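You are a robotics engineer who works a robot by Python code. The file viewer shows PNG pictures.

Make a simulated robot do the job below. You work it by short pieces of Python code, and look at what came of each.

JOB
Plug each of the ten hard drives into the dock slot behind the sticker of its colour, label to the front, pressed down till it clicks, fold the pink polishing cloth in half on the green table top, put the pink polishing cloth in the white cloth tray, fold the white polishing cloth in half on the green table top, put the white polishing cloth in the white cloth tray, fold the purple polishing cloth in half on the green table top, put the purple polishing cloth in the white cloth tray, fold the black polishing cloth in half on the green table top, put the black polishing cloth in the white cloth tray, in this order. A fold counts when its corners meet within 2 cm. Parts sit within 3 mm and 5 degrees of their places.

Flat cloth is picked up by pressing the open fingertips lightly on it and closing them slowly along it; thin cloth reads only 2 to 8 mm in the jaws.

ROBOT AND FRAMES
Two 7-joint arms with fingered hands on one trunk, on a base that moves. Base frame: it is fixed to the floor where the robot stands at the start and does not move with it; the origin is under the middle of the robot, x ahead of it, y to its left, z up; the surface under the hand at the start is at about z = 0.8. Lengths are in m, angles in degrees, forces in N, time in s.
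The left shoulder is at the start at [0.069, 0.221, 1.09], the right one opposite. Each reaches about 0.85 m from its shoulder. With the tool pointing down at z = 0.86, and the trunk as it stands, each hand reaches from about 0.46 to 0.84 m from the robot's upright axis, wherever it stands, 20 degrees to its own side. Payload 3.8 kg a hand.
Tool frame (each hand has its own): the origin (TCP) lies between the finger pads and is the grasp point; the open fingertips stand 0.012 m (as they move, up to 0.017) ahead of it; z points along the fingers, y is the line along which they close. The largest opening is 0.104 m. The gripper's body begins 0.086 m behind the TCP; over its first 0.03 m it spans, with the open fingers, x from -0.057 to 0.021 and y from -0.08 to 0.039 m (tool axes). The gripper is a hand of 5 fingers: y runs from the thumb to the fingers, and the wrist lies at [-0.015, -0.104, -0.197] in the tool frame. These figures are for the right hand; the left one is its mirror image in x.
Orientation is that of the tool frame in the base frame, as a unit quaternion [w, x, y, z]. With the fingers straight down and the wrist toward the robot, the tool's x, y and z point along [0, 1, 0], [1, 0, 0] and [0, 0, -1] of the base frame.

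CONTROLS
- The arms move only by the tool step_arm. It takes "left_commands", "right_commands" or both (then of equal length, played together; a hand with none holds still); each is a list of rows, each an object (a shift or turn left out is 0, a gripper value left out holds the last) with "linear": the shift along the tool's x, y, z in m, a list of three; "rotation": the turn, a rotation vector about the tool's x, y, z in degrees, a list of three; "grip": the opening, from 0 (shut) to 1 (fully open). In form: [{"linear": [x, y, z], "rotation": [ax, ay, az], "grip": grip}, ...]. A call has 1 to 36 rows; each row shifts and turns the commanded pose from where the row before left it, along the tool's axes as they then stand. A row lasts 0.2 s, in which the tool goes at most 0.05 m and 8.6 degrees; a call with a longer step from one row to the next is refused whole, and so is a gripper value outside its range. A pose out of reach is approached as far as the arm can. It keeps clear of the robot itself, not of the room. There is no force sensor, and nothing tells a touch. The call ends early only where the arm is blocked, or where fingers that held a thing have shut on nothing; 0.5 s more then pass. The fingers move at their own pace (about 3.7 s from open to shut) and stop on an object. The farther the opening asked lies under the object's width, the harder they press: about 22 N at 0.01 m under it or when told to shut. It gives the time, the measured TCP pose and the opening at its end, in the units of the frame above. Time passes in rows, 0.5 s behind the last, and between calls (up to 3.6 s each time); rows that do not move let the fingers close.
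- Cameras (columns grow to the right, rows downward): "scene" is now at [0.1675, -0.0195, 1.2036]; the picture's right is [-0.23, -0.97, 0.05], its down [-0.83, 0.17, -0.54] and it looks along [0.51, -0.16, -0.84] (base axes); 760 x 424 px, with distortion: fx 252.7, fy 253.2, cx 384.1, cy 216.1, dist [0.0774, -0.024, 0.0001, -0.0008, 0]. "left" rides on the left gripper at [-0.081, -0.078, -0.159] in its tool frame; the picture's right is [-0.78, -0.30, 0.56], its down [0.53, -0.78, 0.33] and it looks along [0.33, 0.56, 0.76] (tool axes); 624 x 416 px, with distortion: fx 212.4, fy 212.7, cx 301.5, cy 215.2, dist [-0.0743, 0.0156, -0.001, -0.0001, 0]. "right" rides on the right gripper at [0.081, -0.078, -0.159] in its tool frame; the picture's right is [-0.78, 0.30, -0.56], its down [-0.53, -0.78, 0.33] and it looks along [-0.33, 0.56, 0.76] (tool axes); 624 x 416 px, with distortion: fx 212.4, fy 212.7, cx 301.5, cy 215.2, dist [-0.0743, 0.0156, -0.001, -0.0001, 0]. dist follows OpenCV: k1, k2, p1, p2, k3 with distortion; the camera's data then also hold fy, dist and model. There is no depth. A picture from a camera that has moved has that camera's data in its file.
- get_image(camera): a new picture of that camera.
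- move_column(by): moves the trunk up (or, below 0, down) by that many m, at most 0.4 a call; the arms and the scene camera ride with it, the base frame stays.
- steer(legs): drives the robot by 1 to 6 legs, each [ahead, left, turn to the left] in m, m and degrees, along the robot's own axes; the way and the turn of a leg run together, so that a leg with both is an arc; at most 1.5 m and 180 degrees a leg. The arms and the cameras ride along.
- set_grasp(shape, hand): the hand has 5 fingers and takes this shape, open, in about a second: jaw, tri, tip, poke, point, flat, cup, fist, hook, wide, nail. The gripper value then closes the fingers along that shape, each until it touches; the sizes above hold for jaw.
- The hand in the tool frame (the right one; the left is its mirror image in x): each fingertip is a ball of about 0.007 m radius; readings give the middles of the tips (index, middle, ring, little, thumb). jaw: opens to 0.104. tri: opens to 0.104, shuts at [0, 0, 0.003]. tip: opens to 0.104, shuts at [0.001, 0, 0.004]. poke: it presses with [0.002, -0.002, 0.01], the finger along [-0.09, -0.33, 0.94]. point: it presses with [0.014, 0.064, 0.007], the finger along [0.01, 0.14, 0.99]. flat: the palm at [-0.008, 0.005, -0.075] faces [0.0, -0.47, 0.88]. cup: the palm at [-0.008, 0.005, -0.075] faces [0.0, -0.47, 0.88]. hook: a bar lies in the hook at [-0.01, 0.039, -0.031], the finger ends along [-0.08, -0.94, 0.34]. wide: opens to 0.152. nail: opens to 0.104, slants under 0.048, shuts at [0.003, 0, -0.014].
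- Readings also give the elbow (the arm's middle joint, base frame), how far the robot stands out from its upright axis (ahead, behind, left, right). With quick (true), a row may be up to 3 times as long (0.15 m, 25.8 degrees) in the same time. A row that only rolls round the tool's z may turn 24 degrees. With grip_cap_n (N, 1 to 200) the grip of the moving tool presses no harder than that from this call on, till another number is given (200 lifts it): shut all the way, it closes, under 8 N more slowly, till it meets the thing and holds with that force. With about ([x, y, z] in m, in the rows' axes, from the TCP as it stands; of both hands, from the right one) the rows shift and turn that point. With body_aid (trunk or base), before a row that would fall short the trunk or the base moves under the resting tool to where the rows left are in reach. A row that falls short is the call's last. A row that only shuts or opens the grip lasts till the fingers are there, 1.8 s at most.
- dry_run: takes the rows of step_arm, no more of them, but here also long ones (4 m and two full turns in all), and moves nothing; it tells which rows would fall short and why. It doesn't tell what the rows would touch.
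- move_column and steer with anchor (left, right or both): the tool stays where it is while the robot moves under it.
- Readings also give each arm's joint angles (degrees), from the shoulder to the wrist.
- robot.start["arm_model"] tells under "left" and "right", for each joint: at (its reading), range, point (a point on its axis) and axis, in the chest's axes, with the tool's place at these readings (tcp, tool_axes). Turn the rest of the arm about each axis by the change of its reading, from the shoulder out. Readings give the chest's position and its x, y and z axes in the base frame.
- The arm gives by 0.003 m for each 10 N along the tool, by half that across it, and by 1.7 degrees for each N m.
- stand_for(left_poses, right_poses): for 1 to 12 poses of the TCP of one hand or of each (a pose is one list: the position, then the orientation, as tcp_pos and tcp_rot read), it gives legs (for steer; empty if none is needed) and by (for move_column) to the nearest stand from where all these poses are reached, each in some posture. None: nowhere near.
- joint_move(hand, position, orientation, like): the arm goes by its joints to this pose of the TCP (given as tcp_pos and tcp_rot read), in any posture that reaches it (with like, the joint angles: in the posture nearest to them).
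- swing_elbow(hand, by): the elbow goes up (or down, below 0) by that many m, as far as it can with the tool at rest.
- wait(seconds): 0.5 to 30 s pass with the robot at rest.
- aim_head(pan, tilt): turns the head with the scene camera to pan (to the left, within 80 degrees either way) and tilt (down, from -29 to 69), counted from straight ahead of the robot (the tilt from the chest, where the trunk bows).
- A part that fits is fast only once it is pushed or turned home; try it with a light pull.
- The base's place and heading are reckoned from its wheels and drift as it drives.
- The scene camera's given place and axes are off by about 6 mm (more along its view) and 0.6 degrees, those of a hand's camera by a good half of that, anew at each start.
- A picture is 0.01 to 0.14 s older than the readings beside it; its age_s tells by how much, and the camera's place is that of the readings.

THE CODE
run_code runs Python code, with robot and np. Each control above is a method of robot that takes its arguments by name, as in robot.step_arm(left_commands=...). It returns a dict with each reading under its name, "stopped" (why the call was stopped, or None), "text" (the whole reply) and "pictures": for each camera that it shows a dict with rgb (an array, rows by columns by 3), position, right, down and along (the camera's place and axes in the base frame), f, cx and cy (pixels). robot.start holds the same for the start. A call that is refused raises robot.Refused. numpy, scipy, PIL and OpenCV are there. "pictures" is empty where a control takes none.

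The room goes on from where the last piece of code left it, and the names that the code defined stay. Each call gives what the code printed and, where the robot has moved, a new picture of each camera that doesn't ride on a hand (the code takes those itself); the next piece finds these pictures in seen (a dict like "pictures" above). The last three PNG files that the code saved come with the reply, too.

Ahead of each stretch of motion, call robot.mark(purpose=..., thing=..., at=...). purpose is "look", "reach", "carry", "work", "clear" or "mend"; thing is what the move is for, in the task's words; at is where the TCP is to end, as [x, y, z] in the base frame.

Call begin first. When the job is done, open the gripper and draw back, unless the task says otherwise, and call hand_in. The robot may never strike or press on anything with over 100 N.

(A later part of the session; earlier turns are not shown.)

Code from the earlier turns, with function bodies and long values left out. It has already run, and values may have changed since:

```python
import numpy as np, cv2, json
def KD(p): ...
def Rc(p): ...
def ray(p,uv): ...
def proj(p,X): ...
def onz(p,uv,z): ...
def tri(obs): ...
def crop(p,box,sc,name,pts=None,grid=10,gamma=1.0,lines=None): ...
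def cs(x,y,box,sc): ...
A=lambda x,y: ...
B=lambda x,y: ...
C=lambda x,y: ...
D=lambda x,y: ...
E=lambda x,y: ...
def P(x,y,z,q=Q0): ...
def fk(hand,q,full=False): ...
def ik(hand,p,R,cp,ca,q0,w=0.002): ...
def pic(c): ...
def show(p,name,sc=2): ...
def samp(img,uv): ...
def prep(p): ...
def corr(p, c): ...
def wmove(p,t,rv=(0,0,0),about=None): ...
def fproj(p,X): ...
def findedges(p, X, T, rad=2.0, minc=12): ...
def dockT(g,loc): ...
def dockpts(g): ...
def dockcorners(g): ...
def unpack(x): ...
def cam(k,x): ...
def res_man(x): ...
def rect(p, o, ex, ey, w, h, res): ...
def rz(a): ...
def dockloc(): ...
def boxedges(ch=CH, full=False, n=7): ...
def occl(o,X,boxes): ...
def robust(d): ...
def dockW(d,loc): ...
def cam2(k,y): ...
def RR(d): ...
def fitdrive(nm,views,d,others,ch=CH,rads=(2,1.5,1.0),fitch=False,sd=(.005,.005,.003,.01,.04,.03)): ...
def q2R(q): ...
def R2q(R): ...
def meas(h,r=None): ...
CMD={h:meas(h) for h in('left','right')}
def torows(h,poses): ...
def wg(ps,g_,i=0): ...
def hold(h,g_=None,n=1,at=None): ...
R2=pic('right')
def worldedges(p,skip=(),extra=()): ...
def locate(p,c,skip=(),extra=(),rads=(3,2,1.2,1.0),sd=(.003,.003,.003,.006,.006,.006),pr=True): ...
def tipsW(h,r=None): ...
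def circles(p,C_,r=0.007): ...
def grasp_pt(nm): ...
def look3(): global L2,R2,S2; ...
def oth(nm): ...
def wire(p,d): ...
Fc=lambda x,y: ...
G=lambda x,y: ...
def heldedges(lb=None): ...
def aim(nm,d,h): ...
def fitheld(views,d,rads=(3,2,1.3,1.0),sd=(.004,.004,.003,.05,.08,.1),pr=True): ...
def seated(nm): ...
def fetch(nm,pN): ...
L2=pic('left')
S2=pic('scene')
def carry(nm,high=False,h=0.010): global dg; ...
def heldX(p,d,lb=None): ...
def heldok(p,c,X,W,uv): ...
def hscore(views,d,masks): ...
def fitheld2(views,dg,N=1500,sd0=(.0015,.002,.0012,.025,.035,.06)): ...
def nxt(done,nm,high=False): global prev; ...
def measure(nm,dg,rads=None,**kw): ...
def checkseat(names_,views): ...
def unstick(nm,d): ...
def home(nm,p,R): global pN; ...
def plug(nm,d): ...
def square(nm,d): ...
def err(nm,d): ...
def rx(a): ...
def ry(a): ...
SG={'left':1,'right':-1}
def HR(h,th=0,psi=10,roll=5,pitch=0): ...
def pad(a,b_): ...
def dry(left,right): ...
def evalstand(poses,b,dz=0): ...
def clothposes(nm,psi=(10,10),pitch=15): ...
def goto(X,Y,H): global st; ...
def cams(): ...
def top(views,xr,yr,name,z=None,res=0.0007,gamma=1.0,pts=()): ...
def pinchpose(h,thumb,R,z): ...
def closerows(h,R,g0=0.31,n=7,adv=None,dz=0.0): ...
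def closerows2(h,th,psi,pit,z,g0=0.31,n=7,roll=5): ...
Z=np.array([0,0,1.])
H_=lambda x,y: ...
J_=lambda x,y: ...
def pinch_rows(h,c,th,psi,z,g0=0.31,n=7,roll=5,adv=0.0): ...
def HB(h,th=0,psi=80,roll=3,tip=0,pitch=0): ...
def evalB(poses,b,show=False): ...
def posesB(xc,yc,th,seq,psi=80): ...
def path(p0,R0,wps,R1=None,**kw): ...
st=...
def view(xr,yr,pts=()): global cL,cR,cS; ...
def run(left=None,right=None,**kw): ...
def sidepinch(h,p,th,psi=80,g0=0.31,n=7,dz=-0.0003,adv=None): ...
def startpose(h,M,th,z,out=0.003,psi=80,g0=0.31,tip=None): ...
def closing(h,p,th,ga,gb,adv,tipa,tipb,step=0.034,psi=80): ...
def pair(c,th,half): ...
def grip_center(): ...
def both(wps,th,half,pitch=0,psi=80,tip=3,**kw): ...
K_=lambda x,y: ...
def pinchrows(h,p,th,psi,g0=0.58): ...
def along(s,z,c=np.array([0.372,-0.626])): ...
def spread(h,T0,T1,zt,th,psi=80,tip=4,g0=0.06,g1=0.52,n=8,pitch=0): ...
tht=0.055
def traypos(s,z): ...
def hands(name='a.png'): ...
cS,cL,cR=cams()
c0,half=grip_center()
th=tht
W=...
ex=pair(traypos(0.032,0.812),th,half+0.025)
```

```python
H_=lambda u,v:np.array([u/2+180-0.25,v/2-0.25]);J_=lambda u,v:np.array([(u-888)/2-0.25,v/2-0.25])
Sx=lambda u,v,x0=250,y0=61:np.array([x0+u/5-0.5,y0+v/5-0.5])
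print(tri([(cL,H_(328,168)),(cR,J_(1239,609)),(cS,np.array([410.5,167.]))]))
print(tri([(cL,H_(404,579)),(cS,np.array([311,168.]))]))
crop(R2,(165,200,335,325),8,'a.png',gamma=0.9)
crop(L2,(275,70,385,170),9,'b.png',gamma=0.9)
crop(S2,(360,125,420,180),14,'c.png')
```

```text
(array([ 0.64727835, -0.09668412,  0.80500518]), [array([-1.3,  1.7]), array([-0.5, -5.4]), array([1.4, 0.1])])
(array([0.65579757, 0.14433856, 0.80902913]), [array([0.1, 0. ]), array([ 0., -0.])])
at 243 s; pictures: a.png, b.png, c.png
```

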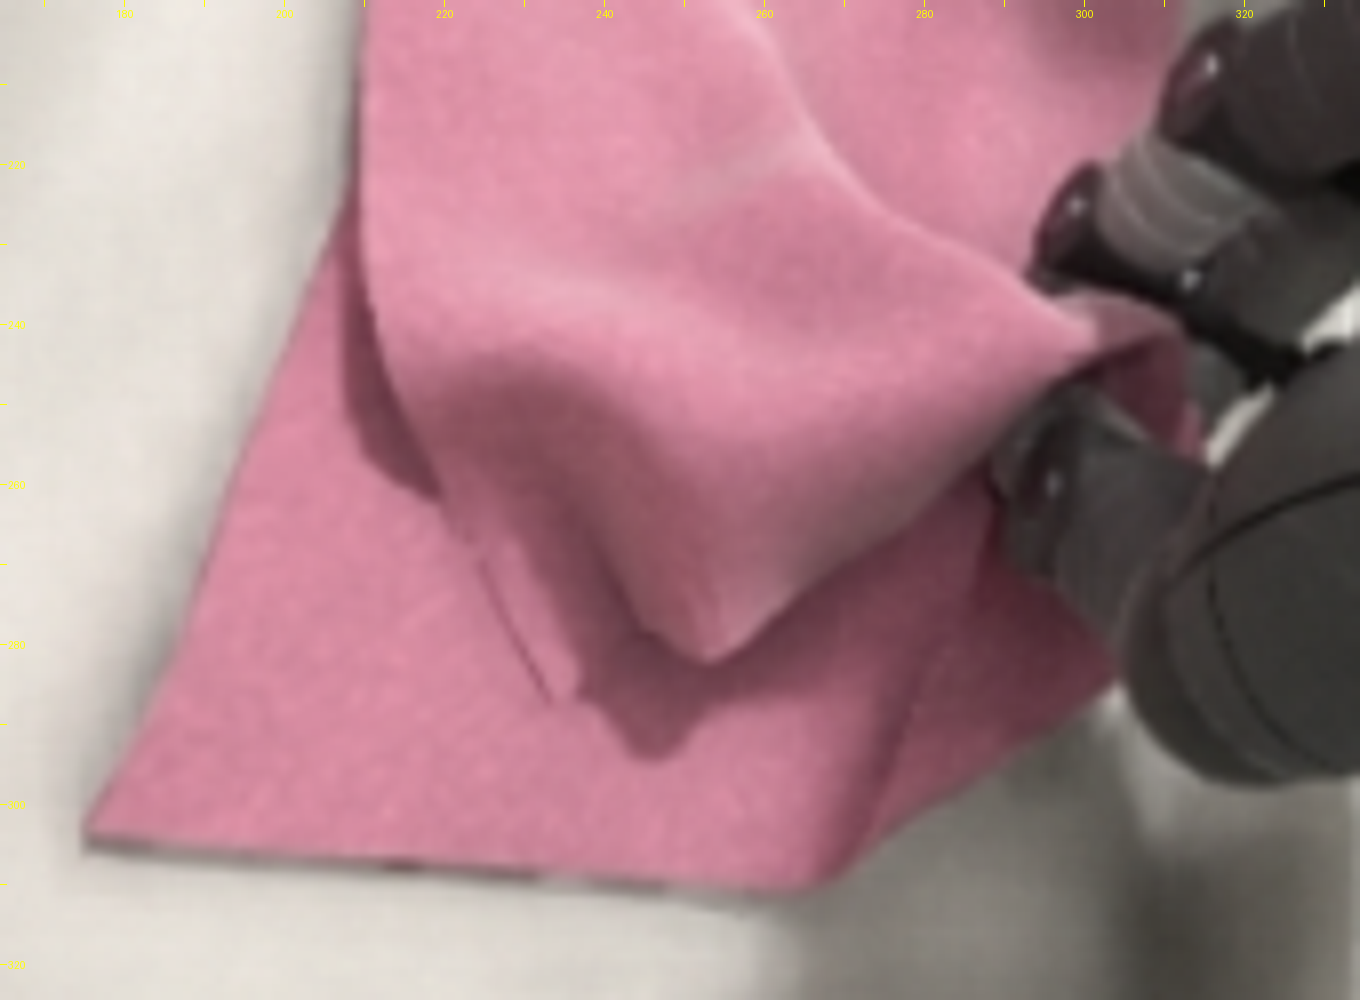

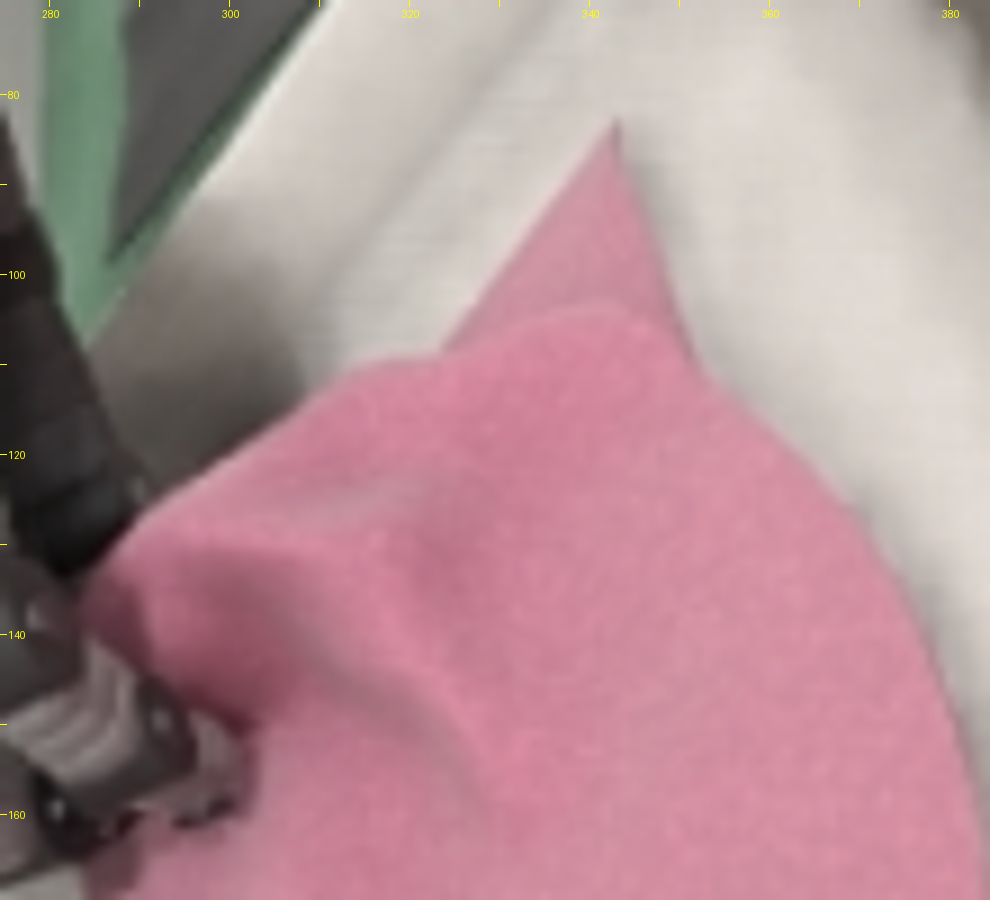

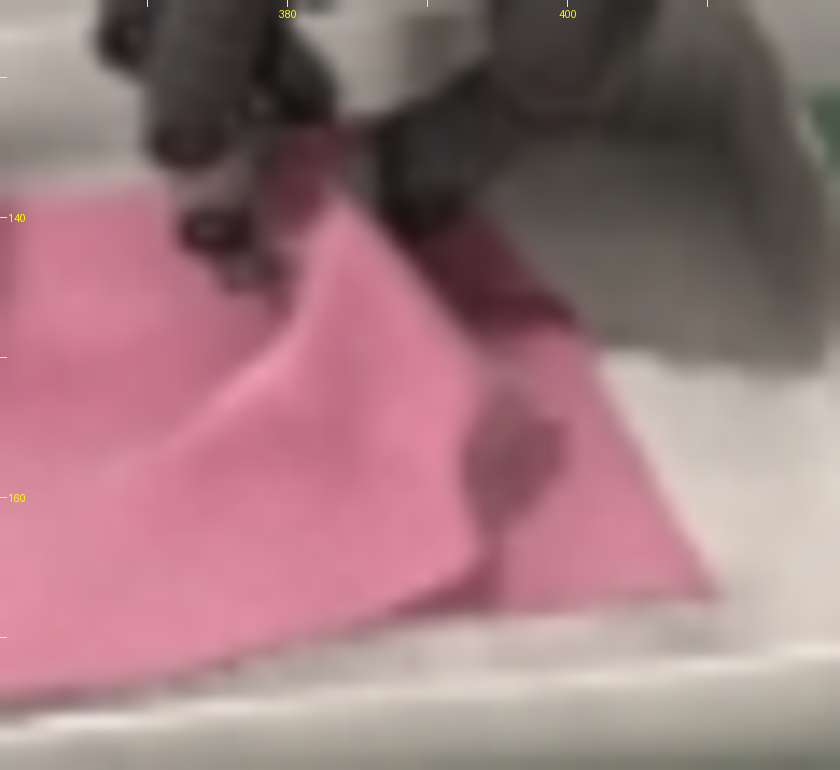

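```python
TL=tipsW('left')[4];TR=tipsW('right')[4]
wv=rz(th)[:,1]
l=spread('left',TL+wv*0.006,np.array([0.714,0.150]),0.8140,th,psi=78,tip=9,g1=0.48,pitch=20)
r=spread('right',TR-wv*0.005,np.array([0.722,-0.086]),0.8135,th,psi=78,tip=9,g1=0.48,pitch=20)
l=[(l[0][0]+Z*0.005,l[0][1],0.0),(l[0][0]+Z*0.002,l[0][1],0.0)]+l[:1]+l;r=[(r[0][0]+Z*0.005,r[0][1],0.0),(r[0][0]+Z*0.002,r[0][1],0.0)]+r[:1]+r
robot.mark(purpose='clear',thing='pink polishing cloth',at=l[-1][0].tolist())
if dry(l,r):
    run(l,r)
    print(tipsW('left').round(4),tipsW('right').round(4))
    view((0.55,0.82),(-0.15,0.22))
```

```text
every row is in reach
left t 245.8 at [0.7194 0.118  0.8241] meas-cmd mm [ 0.  -0.9  0.1] deg [-0.   0.   0.2] open 0.0479 q [85.7, 12.5, -68.7, 35.5, 110.1, -53.6, -81.8]
right t 245.8 at [ 0.7243 -0.0561  0.8233] meas-cmd mm [ 0.4 -1.6 -0.2] deg [ 0.1 -0.  -0.2] open 0.0494 q [81.0, 25.5, -59.9, 42.8, 107.6, -60.1, -85.4]
[[0.7214 0.0851 0.826 ]
 [0.7375 0.0891 0.8307]
 [0.7509 0.0945 0.8395]
 [0.7618 0.0971 0.8553]
 [0.7141 0.1484 0.8143]] [[ 0.7222 -0.0228  0.8246]
 [ 0.7392 -0.0257  0.8296]
 [ 0.753  -0.0285  0.8391]
 [ 0.7652 -0.0309  0.8543]
 [ 0.7221 -0.087   0.8139]]
at 246 s; pictures: scene, a.png, b.png, c.png
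```

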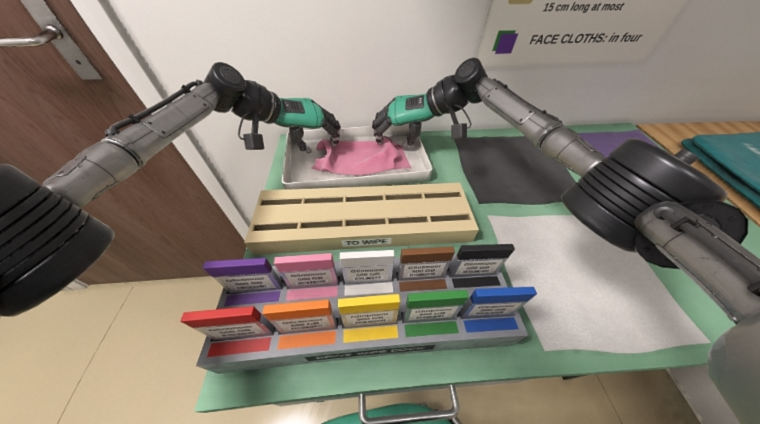

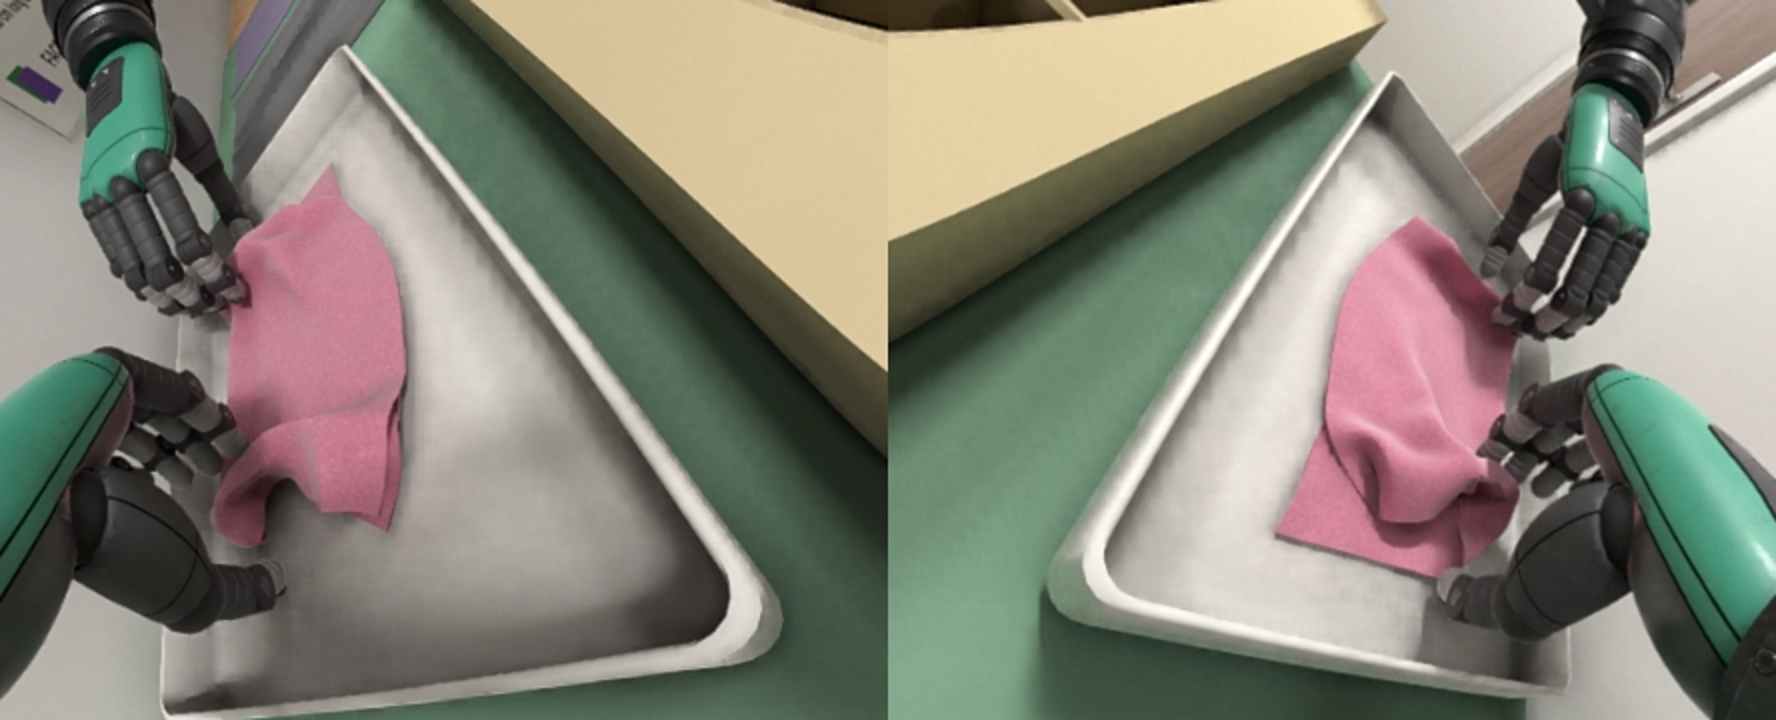

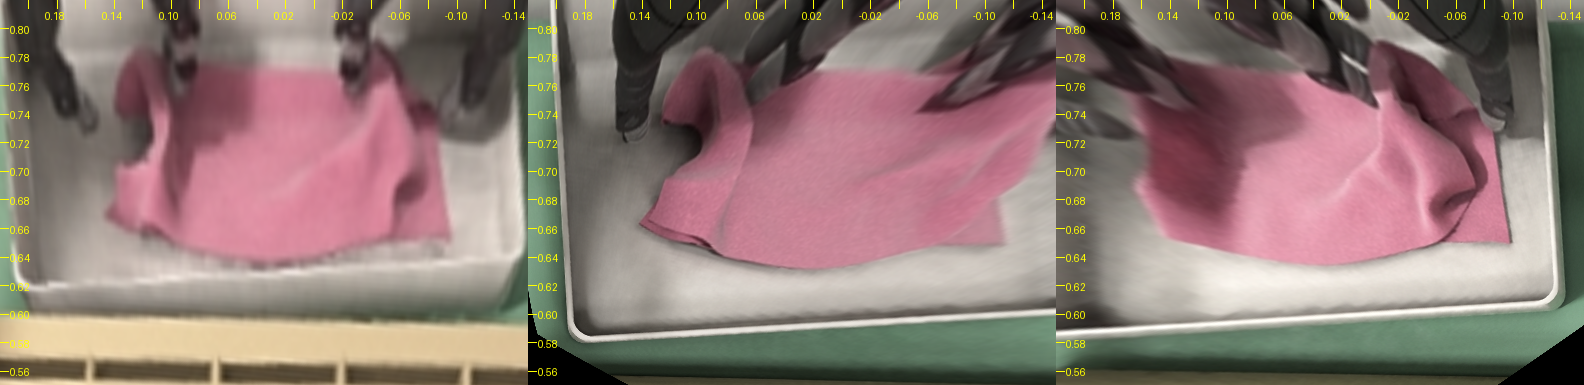

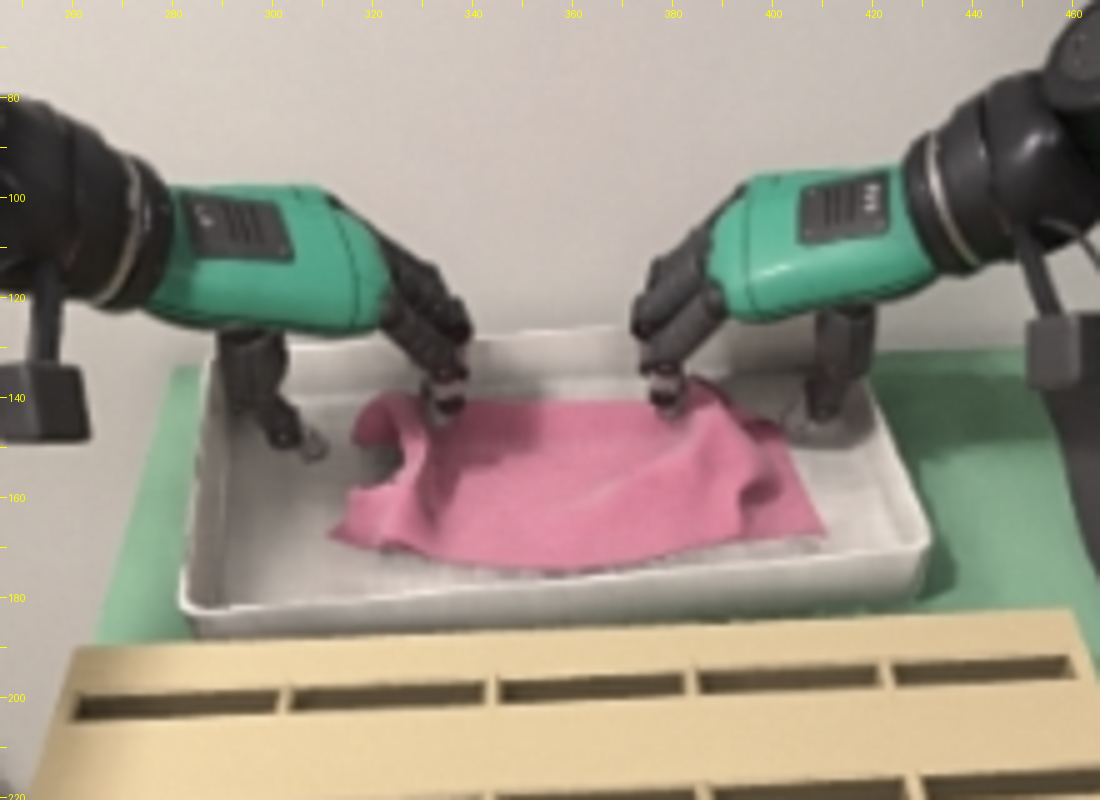

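```python
crop(L2,(270,180,400,300),9,'a.png',gamma=0.9)
crop(R2,(185,185,325,305),9,'b.png',gamma=0.9)
crop(S2,(300,125,420,180),12,'c.png')
```

```text
at 246 s; pictures: a.png, b.png, c.png
```

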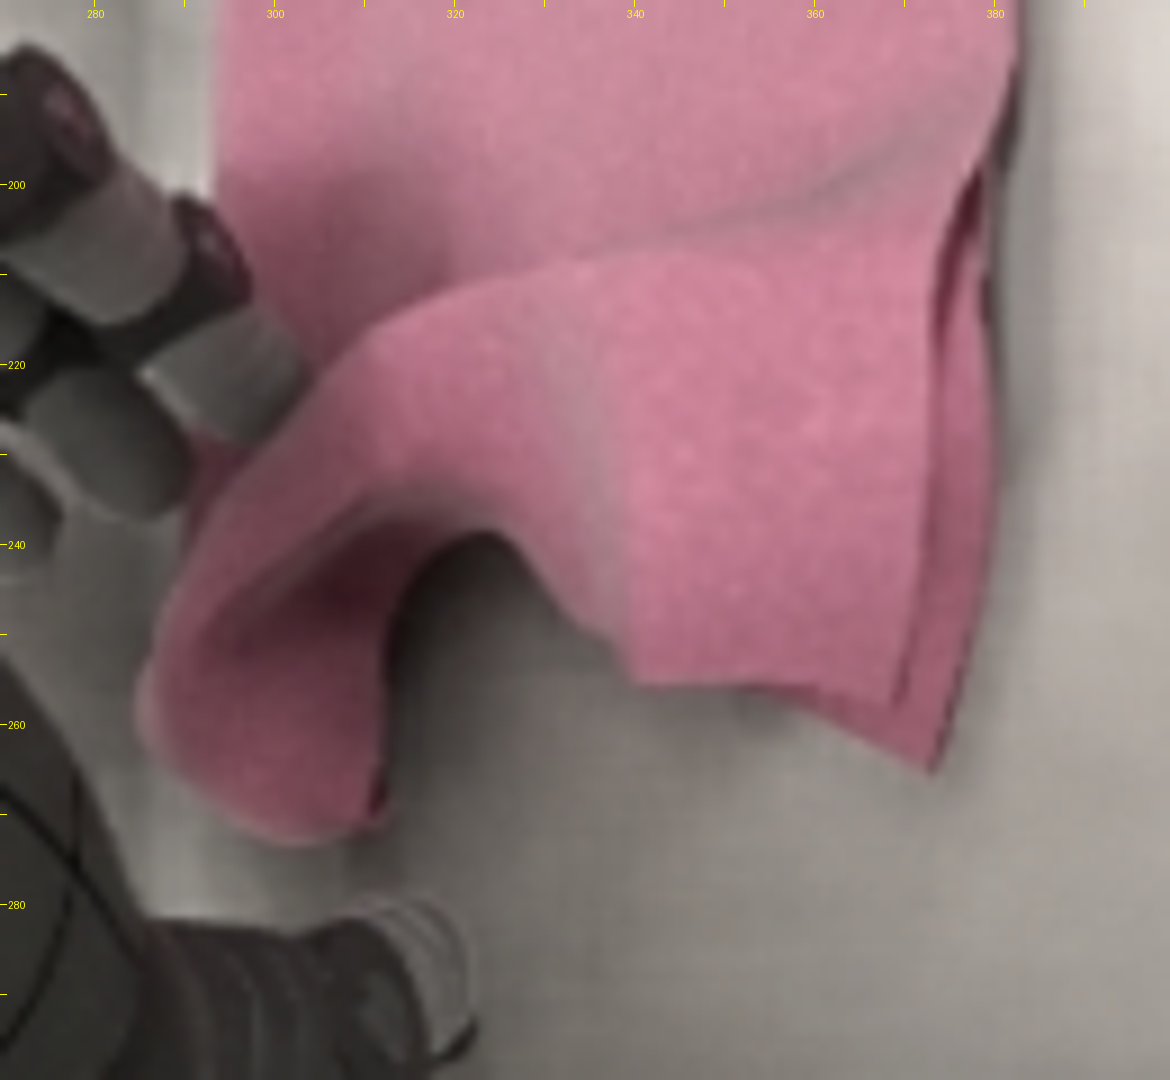

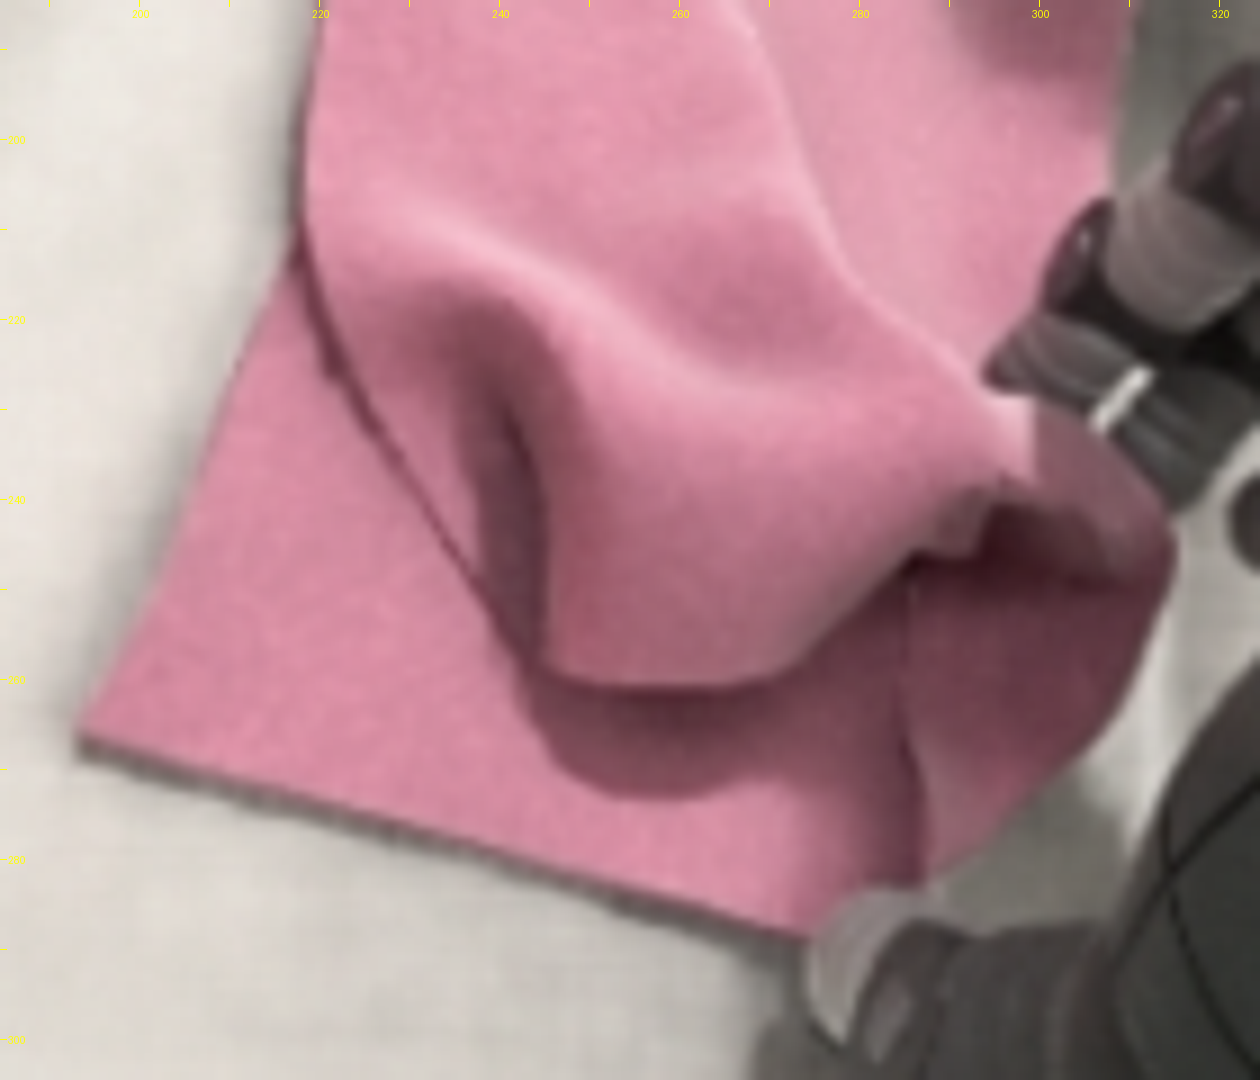

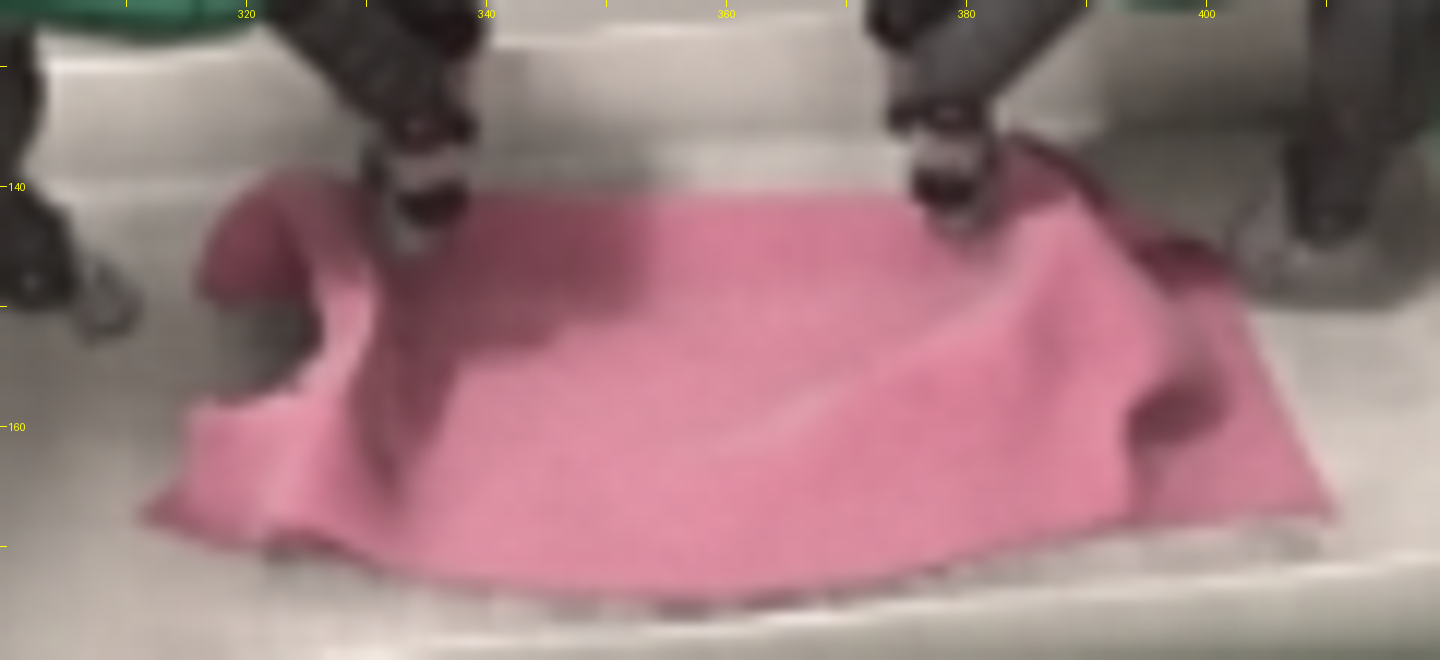

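```python
A=np.array
print(cL['position'],cR['position'],cS['position'])
def epi(cam,uv,zs): return np.array([onz(cam,A(uv,float),z) for z in zs])
zs=[0.805,0.815,0.825,0.835,0.845]
ptsR={'A':(244.5,258),'B':(270,260),'C':(287,245),'D':(298,232),'E':(314,245),'F':(240,217)}
lines=[];pp=[]
for k,uv in ptsR.items():
    P=epi(cR,uv,zs);print(k,P.round(3).tolist());q=fproj(cS,P);lines.append(q);pp+=list(q)
crop(S2,(365,125,420,180),18,'a.png',pts=pp,lines=lines)
lines=[];pp=[]
for k,uv in ptsR.items():
    q=fproj(cL,epi(cR,uv,zs));lines.append(q);pp+=list(q)
crop(L2,(280,70,390,170),10,'b.png',pts=pp,lines=lines)
print(tri([(cR,A([193,266.5])),(cS,A([410.3,167.5]))]),tri([(cR,A([193,266.5])),(cL,H_(332,165))]))
print(tri([(cL,A([373,265.])),(cS,A([311,167.3]))]))
print(tri([(cL,A([340,255.])),(cS,A([315.3,158.8]))]))
print(tri([(cL,A([312,270.])),(cS,A([316,148.5]))]))
```

```text
[0.5756107  0.19558925 0.92726144] [ 0.59102897 -0.15295681  0.93524539] [0.17343781 0.03114293 1.20778321]
A [[0.684, -0.077, 0.805], [0.677, -0.083, 0.815], [0.67, -0.089, 0.825], [0.662, -0.094, 0.835], [0.655, -0.1, 0.845]]
B [[0.711, -0.066, 0.805], [0.702, -0.073, 0.815], [0.693, -0.079, 0.825], [0.684, -0.086, 0.835], [0.674, -0.093, 0.845]]
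C [[0.731, -0.039, 0.805], [0.72, -0.048, 0.815], [0.71, -0.057, 0.825], [0.699, -0.066, 0.835], [0.688, -0.074, 0.845]]
D [[0.747, -0.014, 0.805], [0.735, -0.024, 0.815], [0.723, -0.035, 0.825], [0.711, -0.046, 0.835], [0.699, -0.056, 0.845]]
E [[0.78, -0.013, 0.805], [0.766, -0.024, 0.815], [0.751, -0.035, 0.825], [0.737, -0.045, 0.835], [0.722, -0.056, 0.845]]
F [[0.669, -0.045, 0.805], [0.663, -0.054, 0.815], [0.657, -0.062, 0.825], [0.651, -0.07, 0.835], [0.645, -0.078, 0.845]]
(array([ 0.65202033, -0.09583238,  0.79783488]), [array([ 3.1, -1.3]), array([0.5, 0.6])]) (array([ 0.64692512, -0.10002304,  0.80362232]), [array([-1.4, -0.3]), array([-0.6,  0.3])])
(array([0.6587358 , 0.14486173, 0.80774988]), [array([-1.2, -0.5]), array([-0.1,  0.3])])
(array([0.67749983, 0.13383063, 0.81813244]), [array([-0.1, -0. ]), array([-0.,  0.])])
(array([0.7148635 , 0.13441132, 0.81761964]), [array([-2.5, -0.3]), array([-0. ,  0.9])])
at 246 s; pictures: a.png, b.png
```

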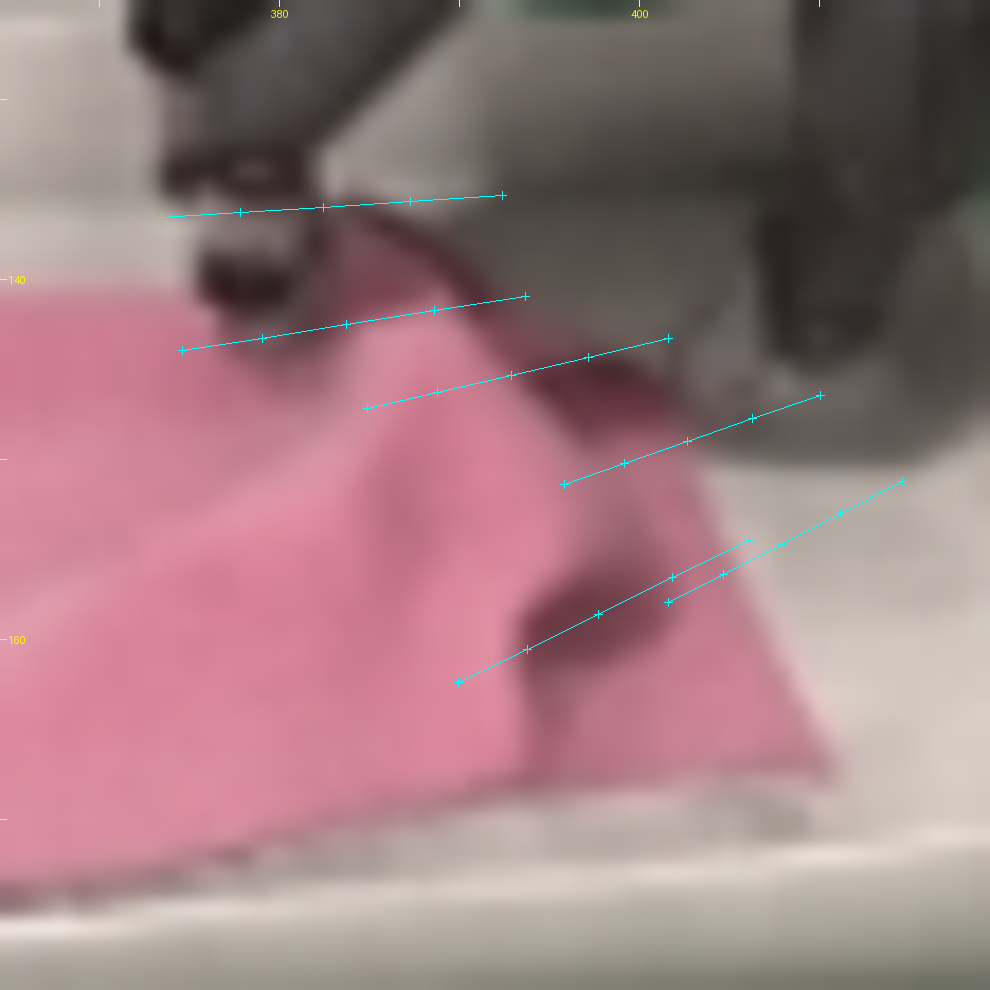

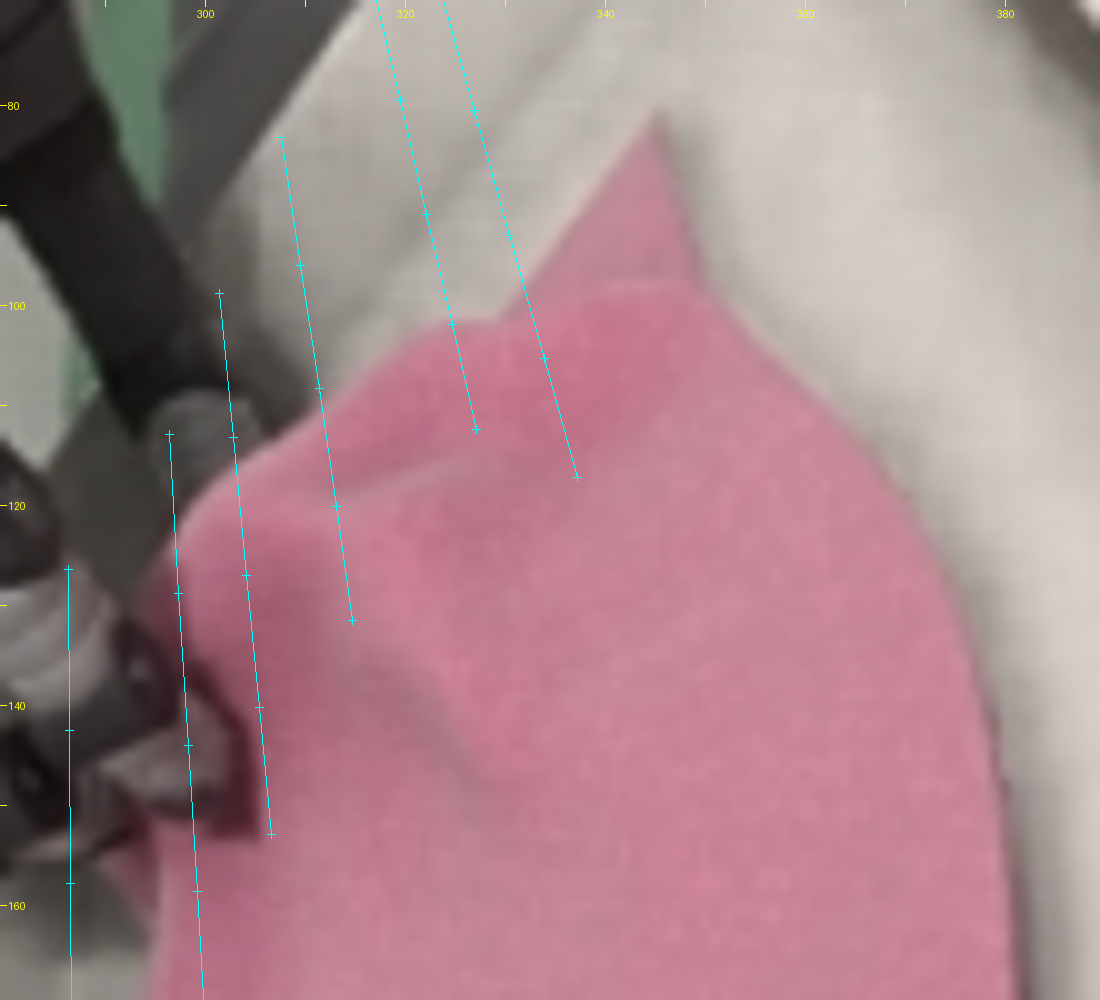

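```python
def thumbpose(h,T,th,psi,g,tip=0,pitch=0,roll=3):
    R=HB(h,th,psi,roll=roll,tip=tip,pitch=pitch);return np.array(T)-R@[0,-(g*0.052+0.008),0.003],R
def tipsAt(h,p,R,g):
    s=-SG[h];o=g*0.052+0.0075
    return np.array([[s*0.006,o,0.004],[-s*0.011,o,0.004],[-s*0.028,o,0.001],[-s*0.043,o+0.002,-0.012],[0,-o-0.0005,0.003]])@R.T+p
pl,Rl=thumbpose('left',[0.669,0.129,0.8122],th,92,0.48,tip=1.5,pitch=8,roll=-2)
pr,Rr=thumbpose('right',[0.667,-0.069,0.840],th,36,0.24,tip=0,roll=5)
print(SG,tipsAt('left',pl,Rl,0.48).round(4),tipsAt('right',pr,Rr,0.24).round(4))
l=path(*CMD['left'],[CMD['left'][0]+[-0.005,0,0.035],pl+Z*0.035,pl+Z*0.018],Rl,n=8,rad=0.015)
r=path(*CMD['right'],[CMD['right'][0]+[-0.005,0,0.04],pr+Z*0.02,pr],Rr,n=8,rad=0.015);r=wg(r,0.24,2)
robot.mark(purpose='mend',thing='pink polishing cloth',at=pr.tolist())
if dry(l+[(pl,Rl)],r+[(pr-Z*0.025,Rr)]):
    run(l,r);print([(k,v) for k,v in st.items() if 'elbow' in k])
    view((0.55,0.82),(-0.15,0.22))
```

```text
{'left': 1, 'right': -1} [[0.6644 0.0635 0.8116]
 [0.6811 0.0638 0.8145]
 [0.6973 0.0642 0.8204]
 [0.7099 0.0627 0.8359]
 [0.669  0.129  0.8122]] [[ 0.6945 -0.0388  0.8395]
 [ 0.7052 -0.0519  0.838 ]
 [ 0.7161 -0.0652  0.8396]
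 [ 0.7278 -0.0764  0.8512]
 [ 0.667  -0.069   0.84  ]]
every row is in reach
left t 248.0 at [0.6689 0.0949 0.8342] meas-cmd mm [-0.1 -1.2  0.4] deg [-0.2  0.1  0.2] open 0.048 q [91.6, 10.3, -76.9, 38.4, 108.5, -66.6, -76.3]
right t 248.0 at [ 0.6839 -0.0578  0.8429] meas-cmd mm [ 0.9 -1.5 -0.1] deg [ 0.2  0.1 -0.3] open 0.0256 q [88.4, 36.1, -76.0, 67.9, 86.2, -54.7, -5.6]
[('left_elbow', [0.335, 0.3061, 1.0438]), ('right_elbow', [0.3349, -0.3101, 1.0371])]
at 248 s; pictures: scene, a.png, b.png, c.png
```

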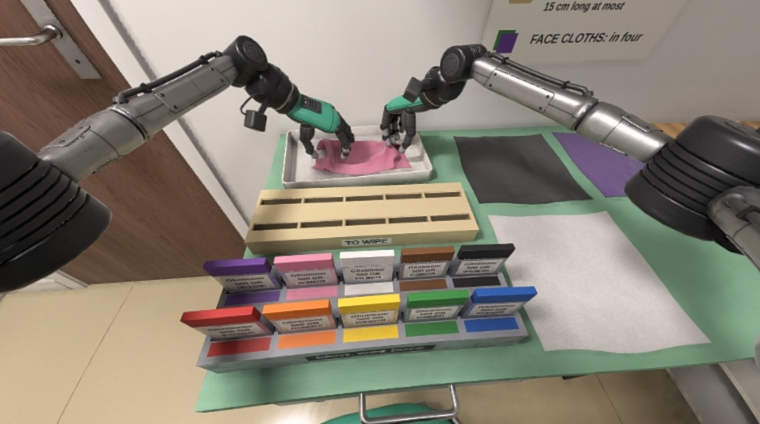

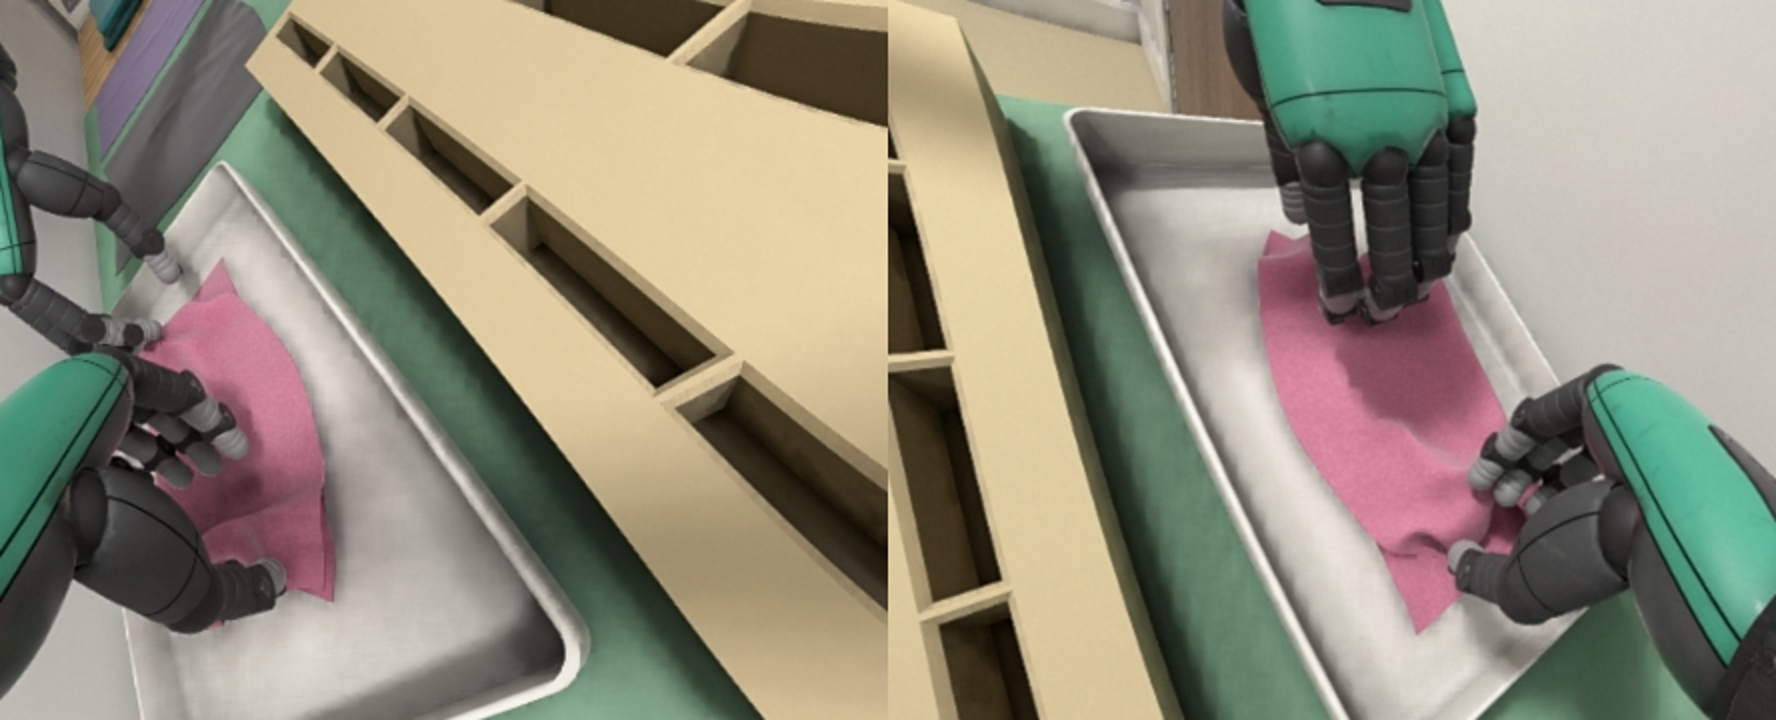

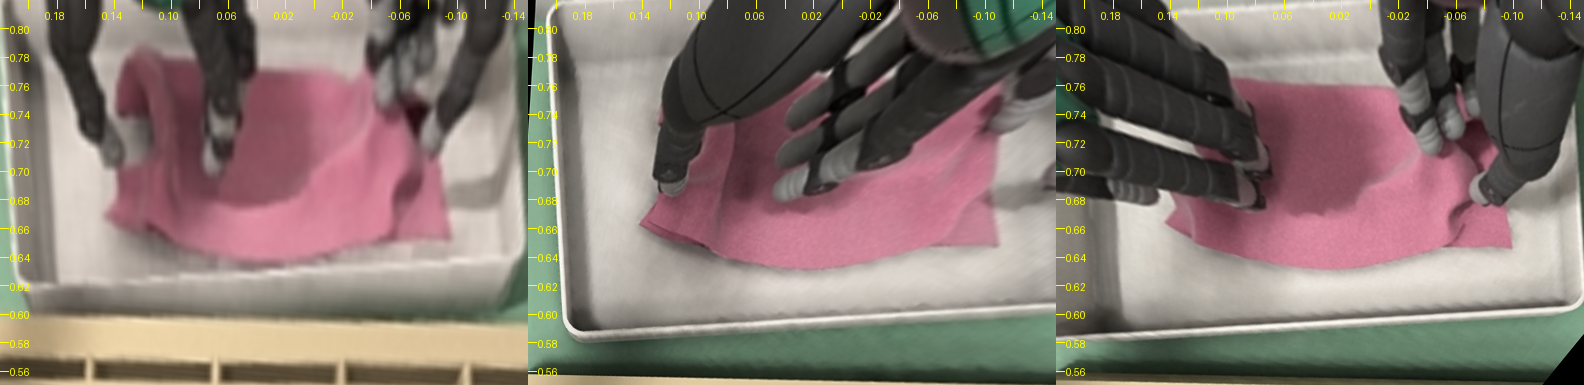

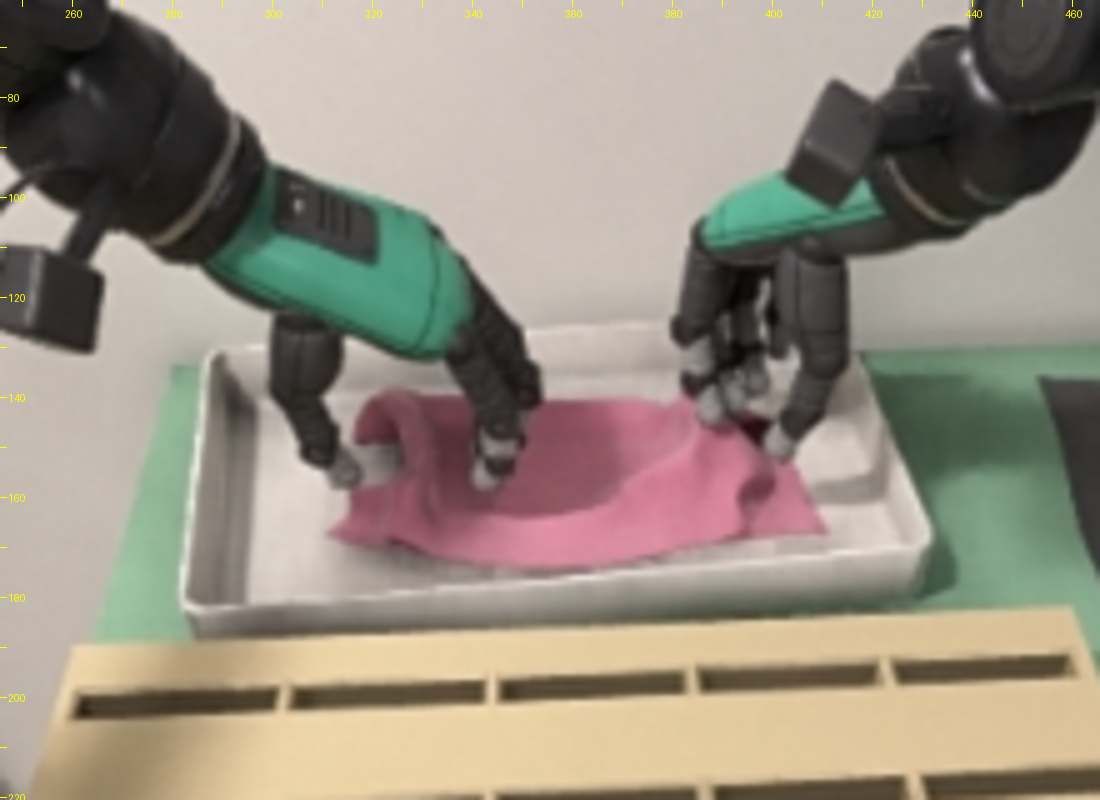

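```python
def land(h,z):
    t=tipsW(h).copy();t[:,2]=z;return t[[0,1,2,4]]
crop(R2,(215,205,335,325),9,'a.png',gamma=0.9,pts=fproj(cR,land('right',0.807)))
crop(L2,(260,200,380,320),9,'b.png',gamma=0.9,pts=fproj(cL,land('left',0.807)))
crop(L2,(235,105,345,205),10,'c.png',gamma=0.9,pts=fproj(cL,land('right',0.807)))
```

```text
at 248 s; pictures: a.png, b.png, c.png
```

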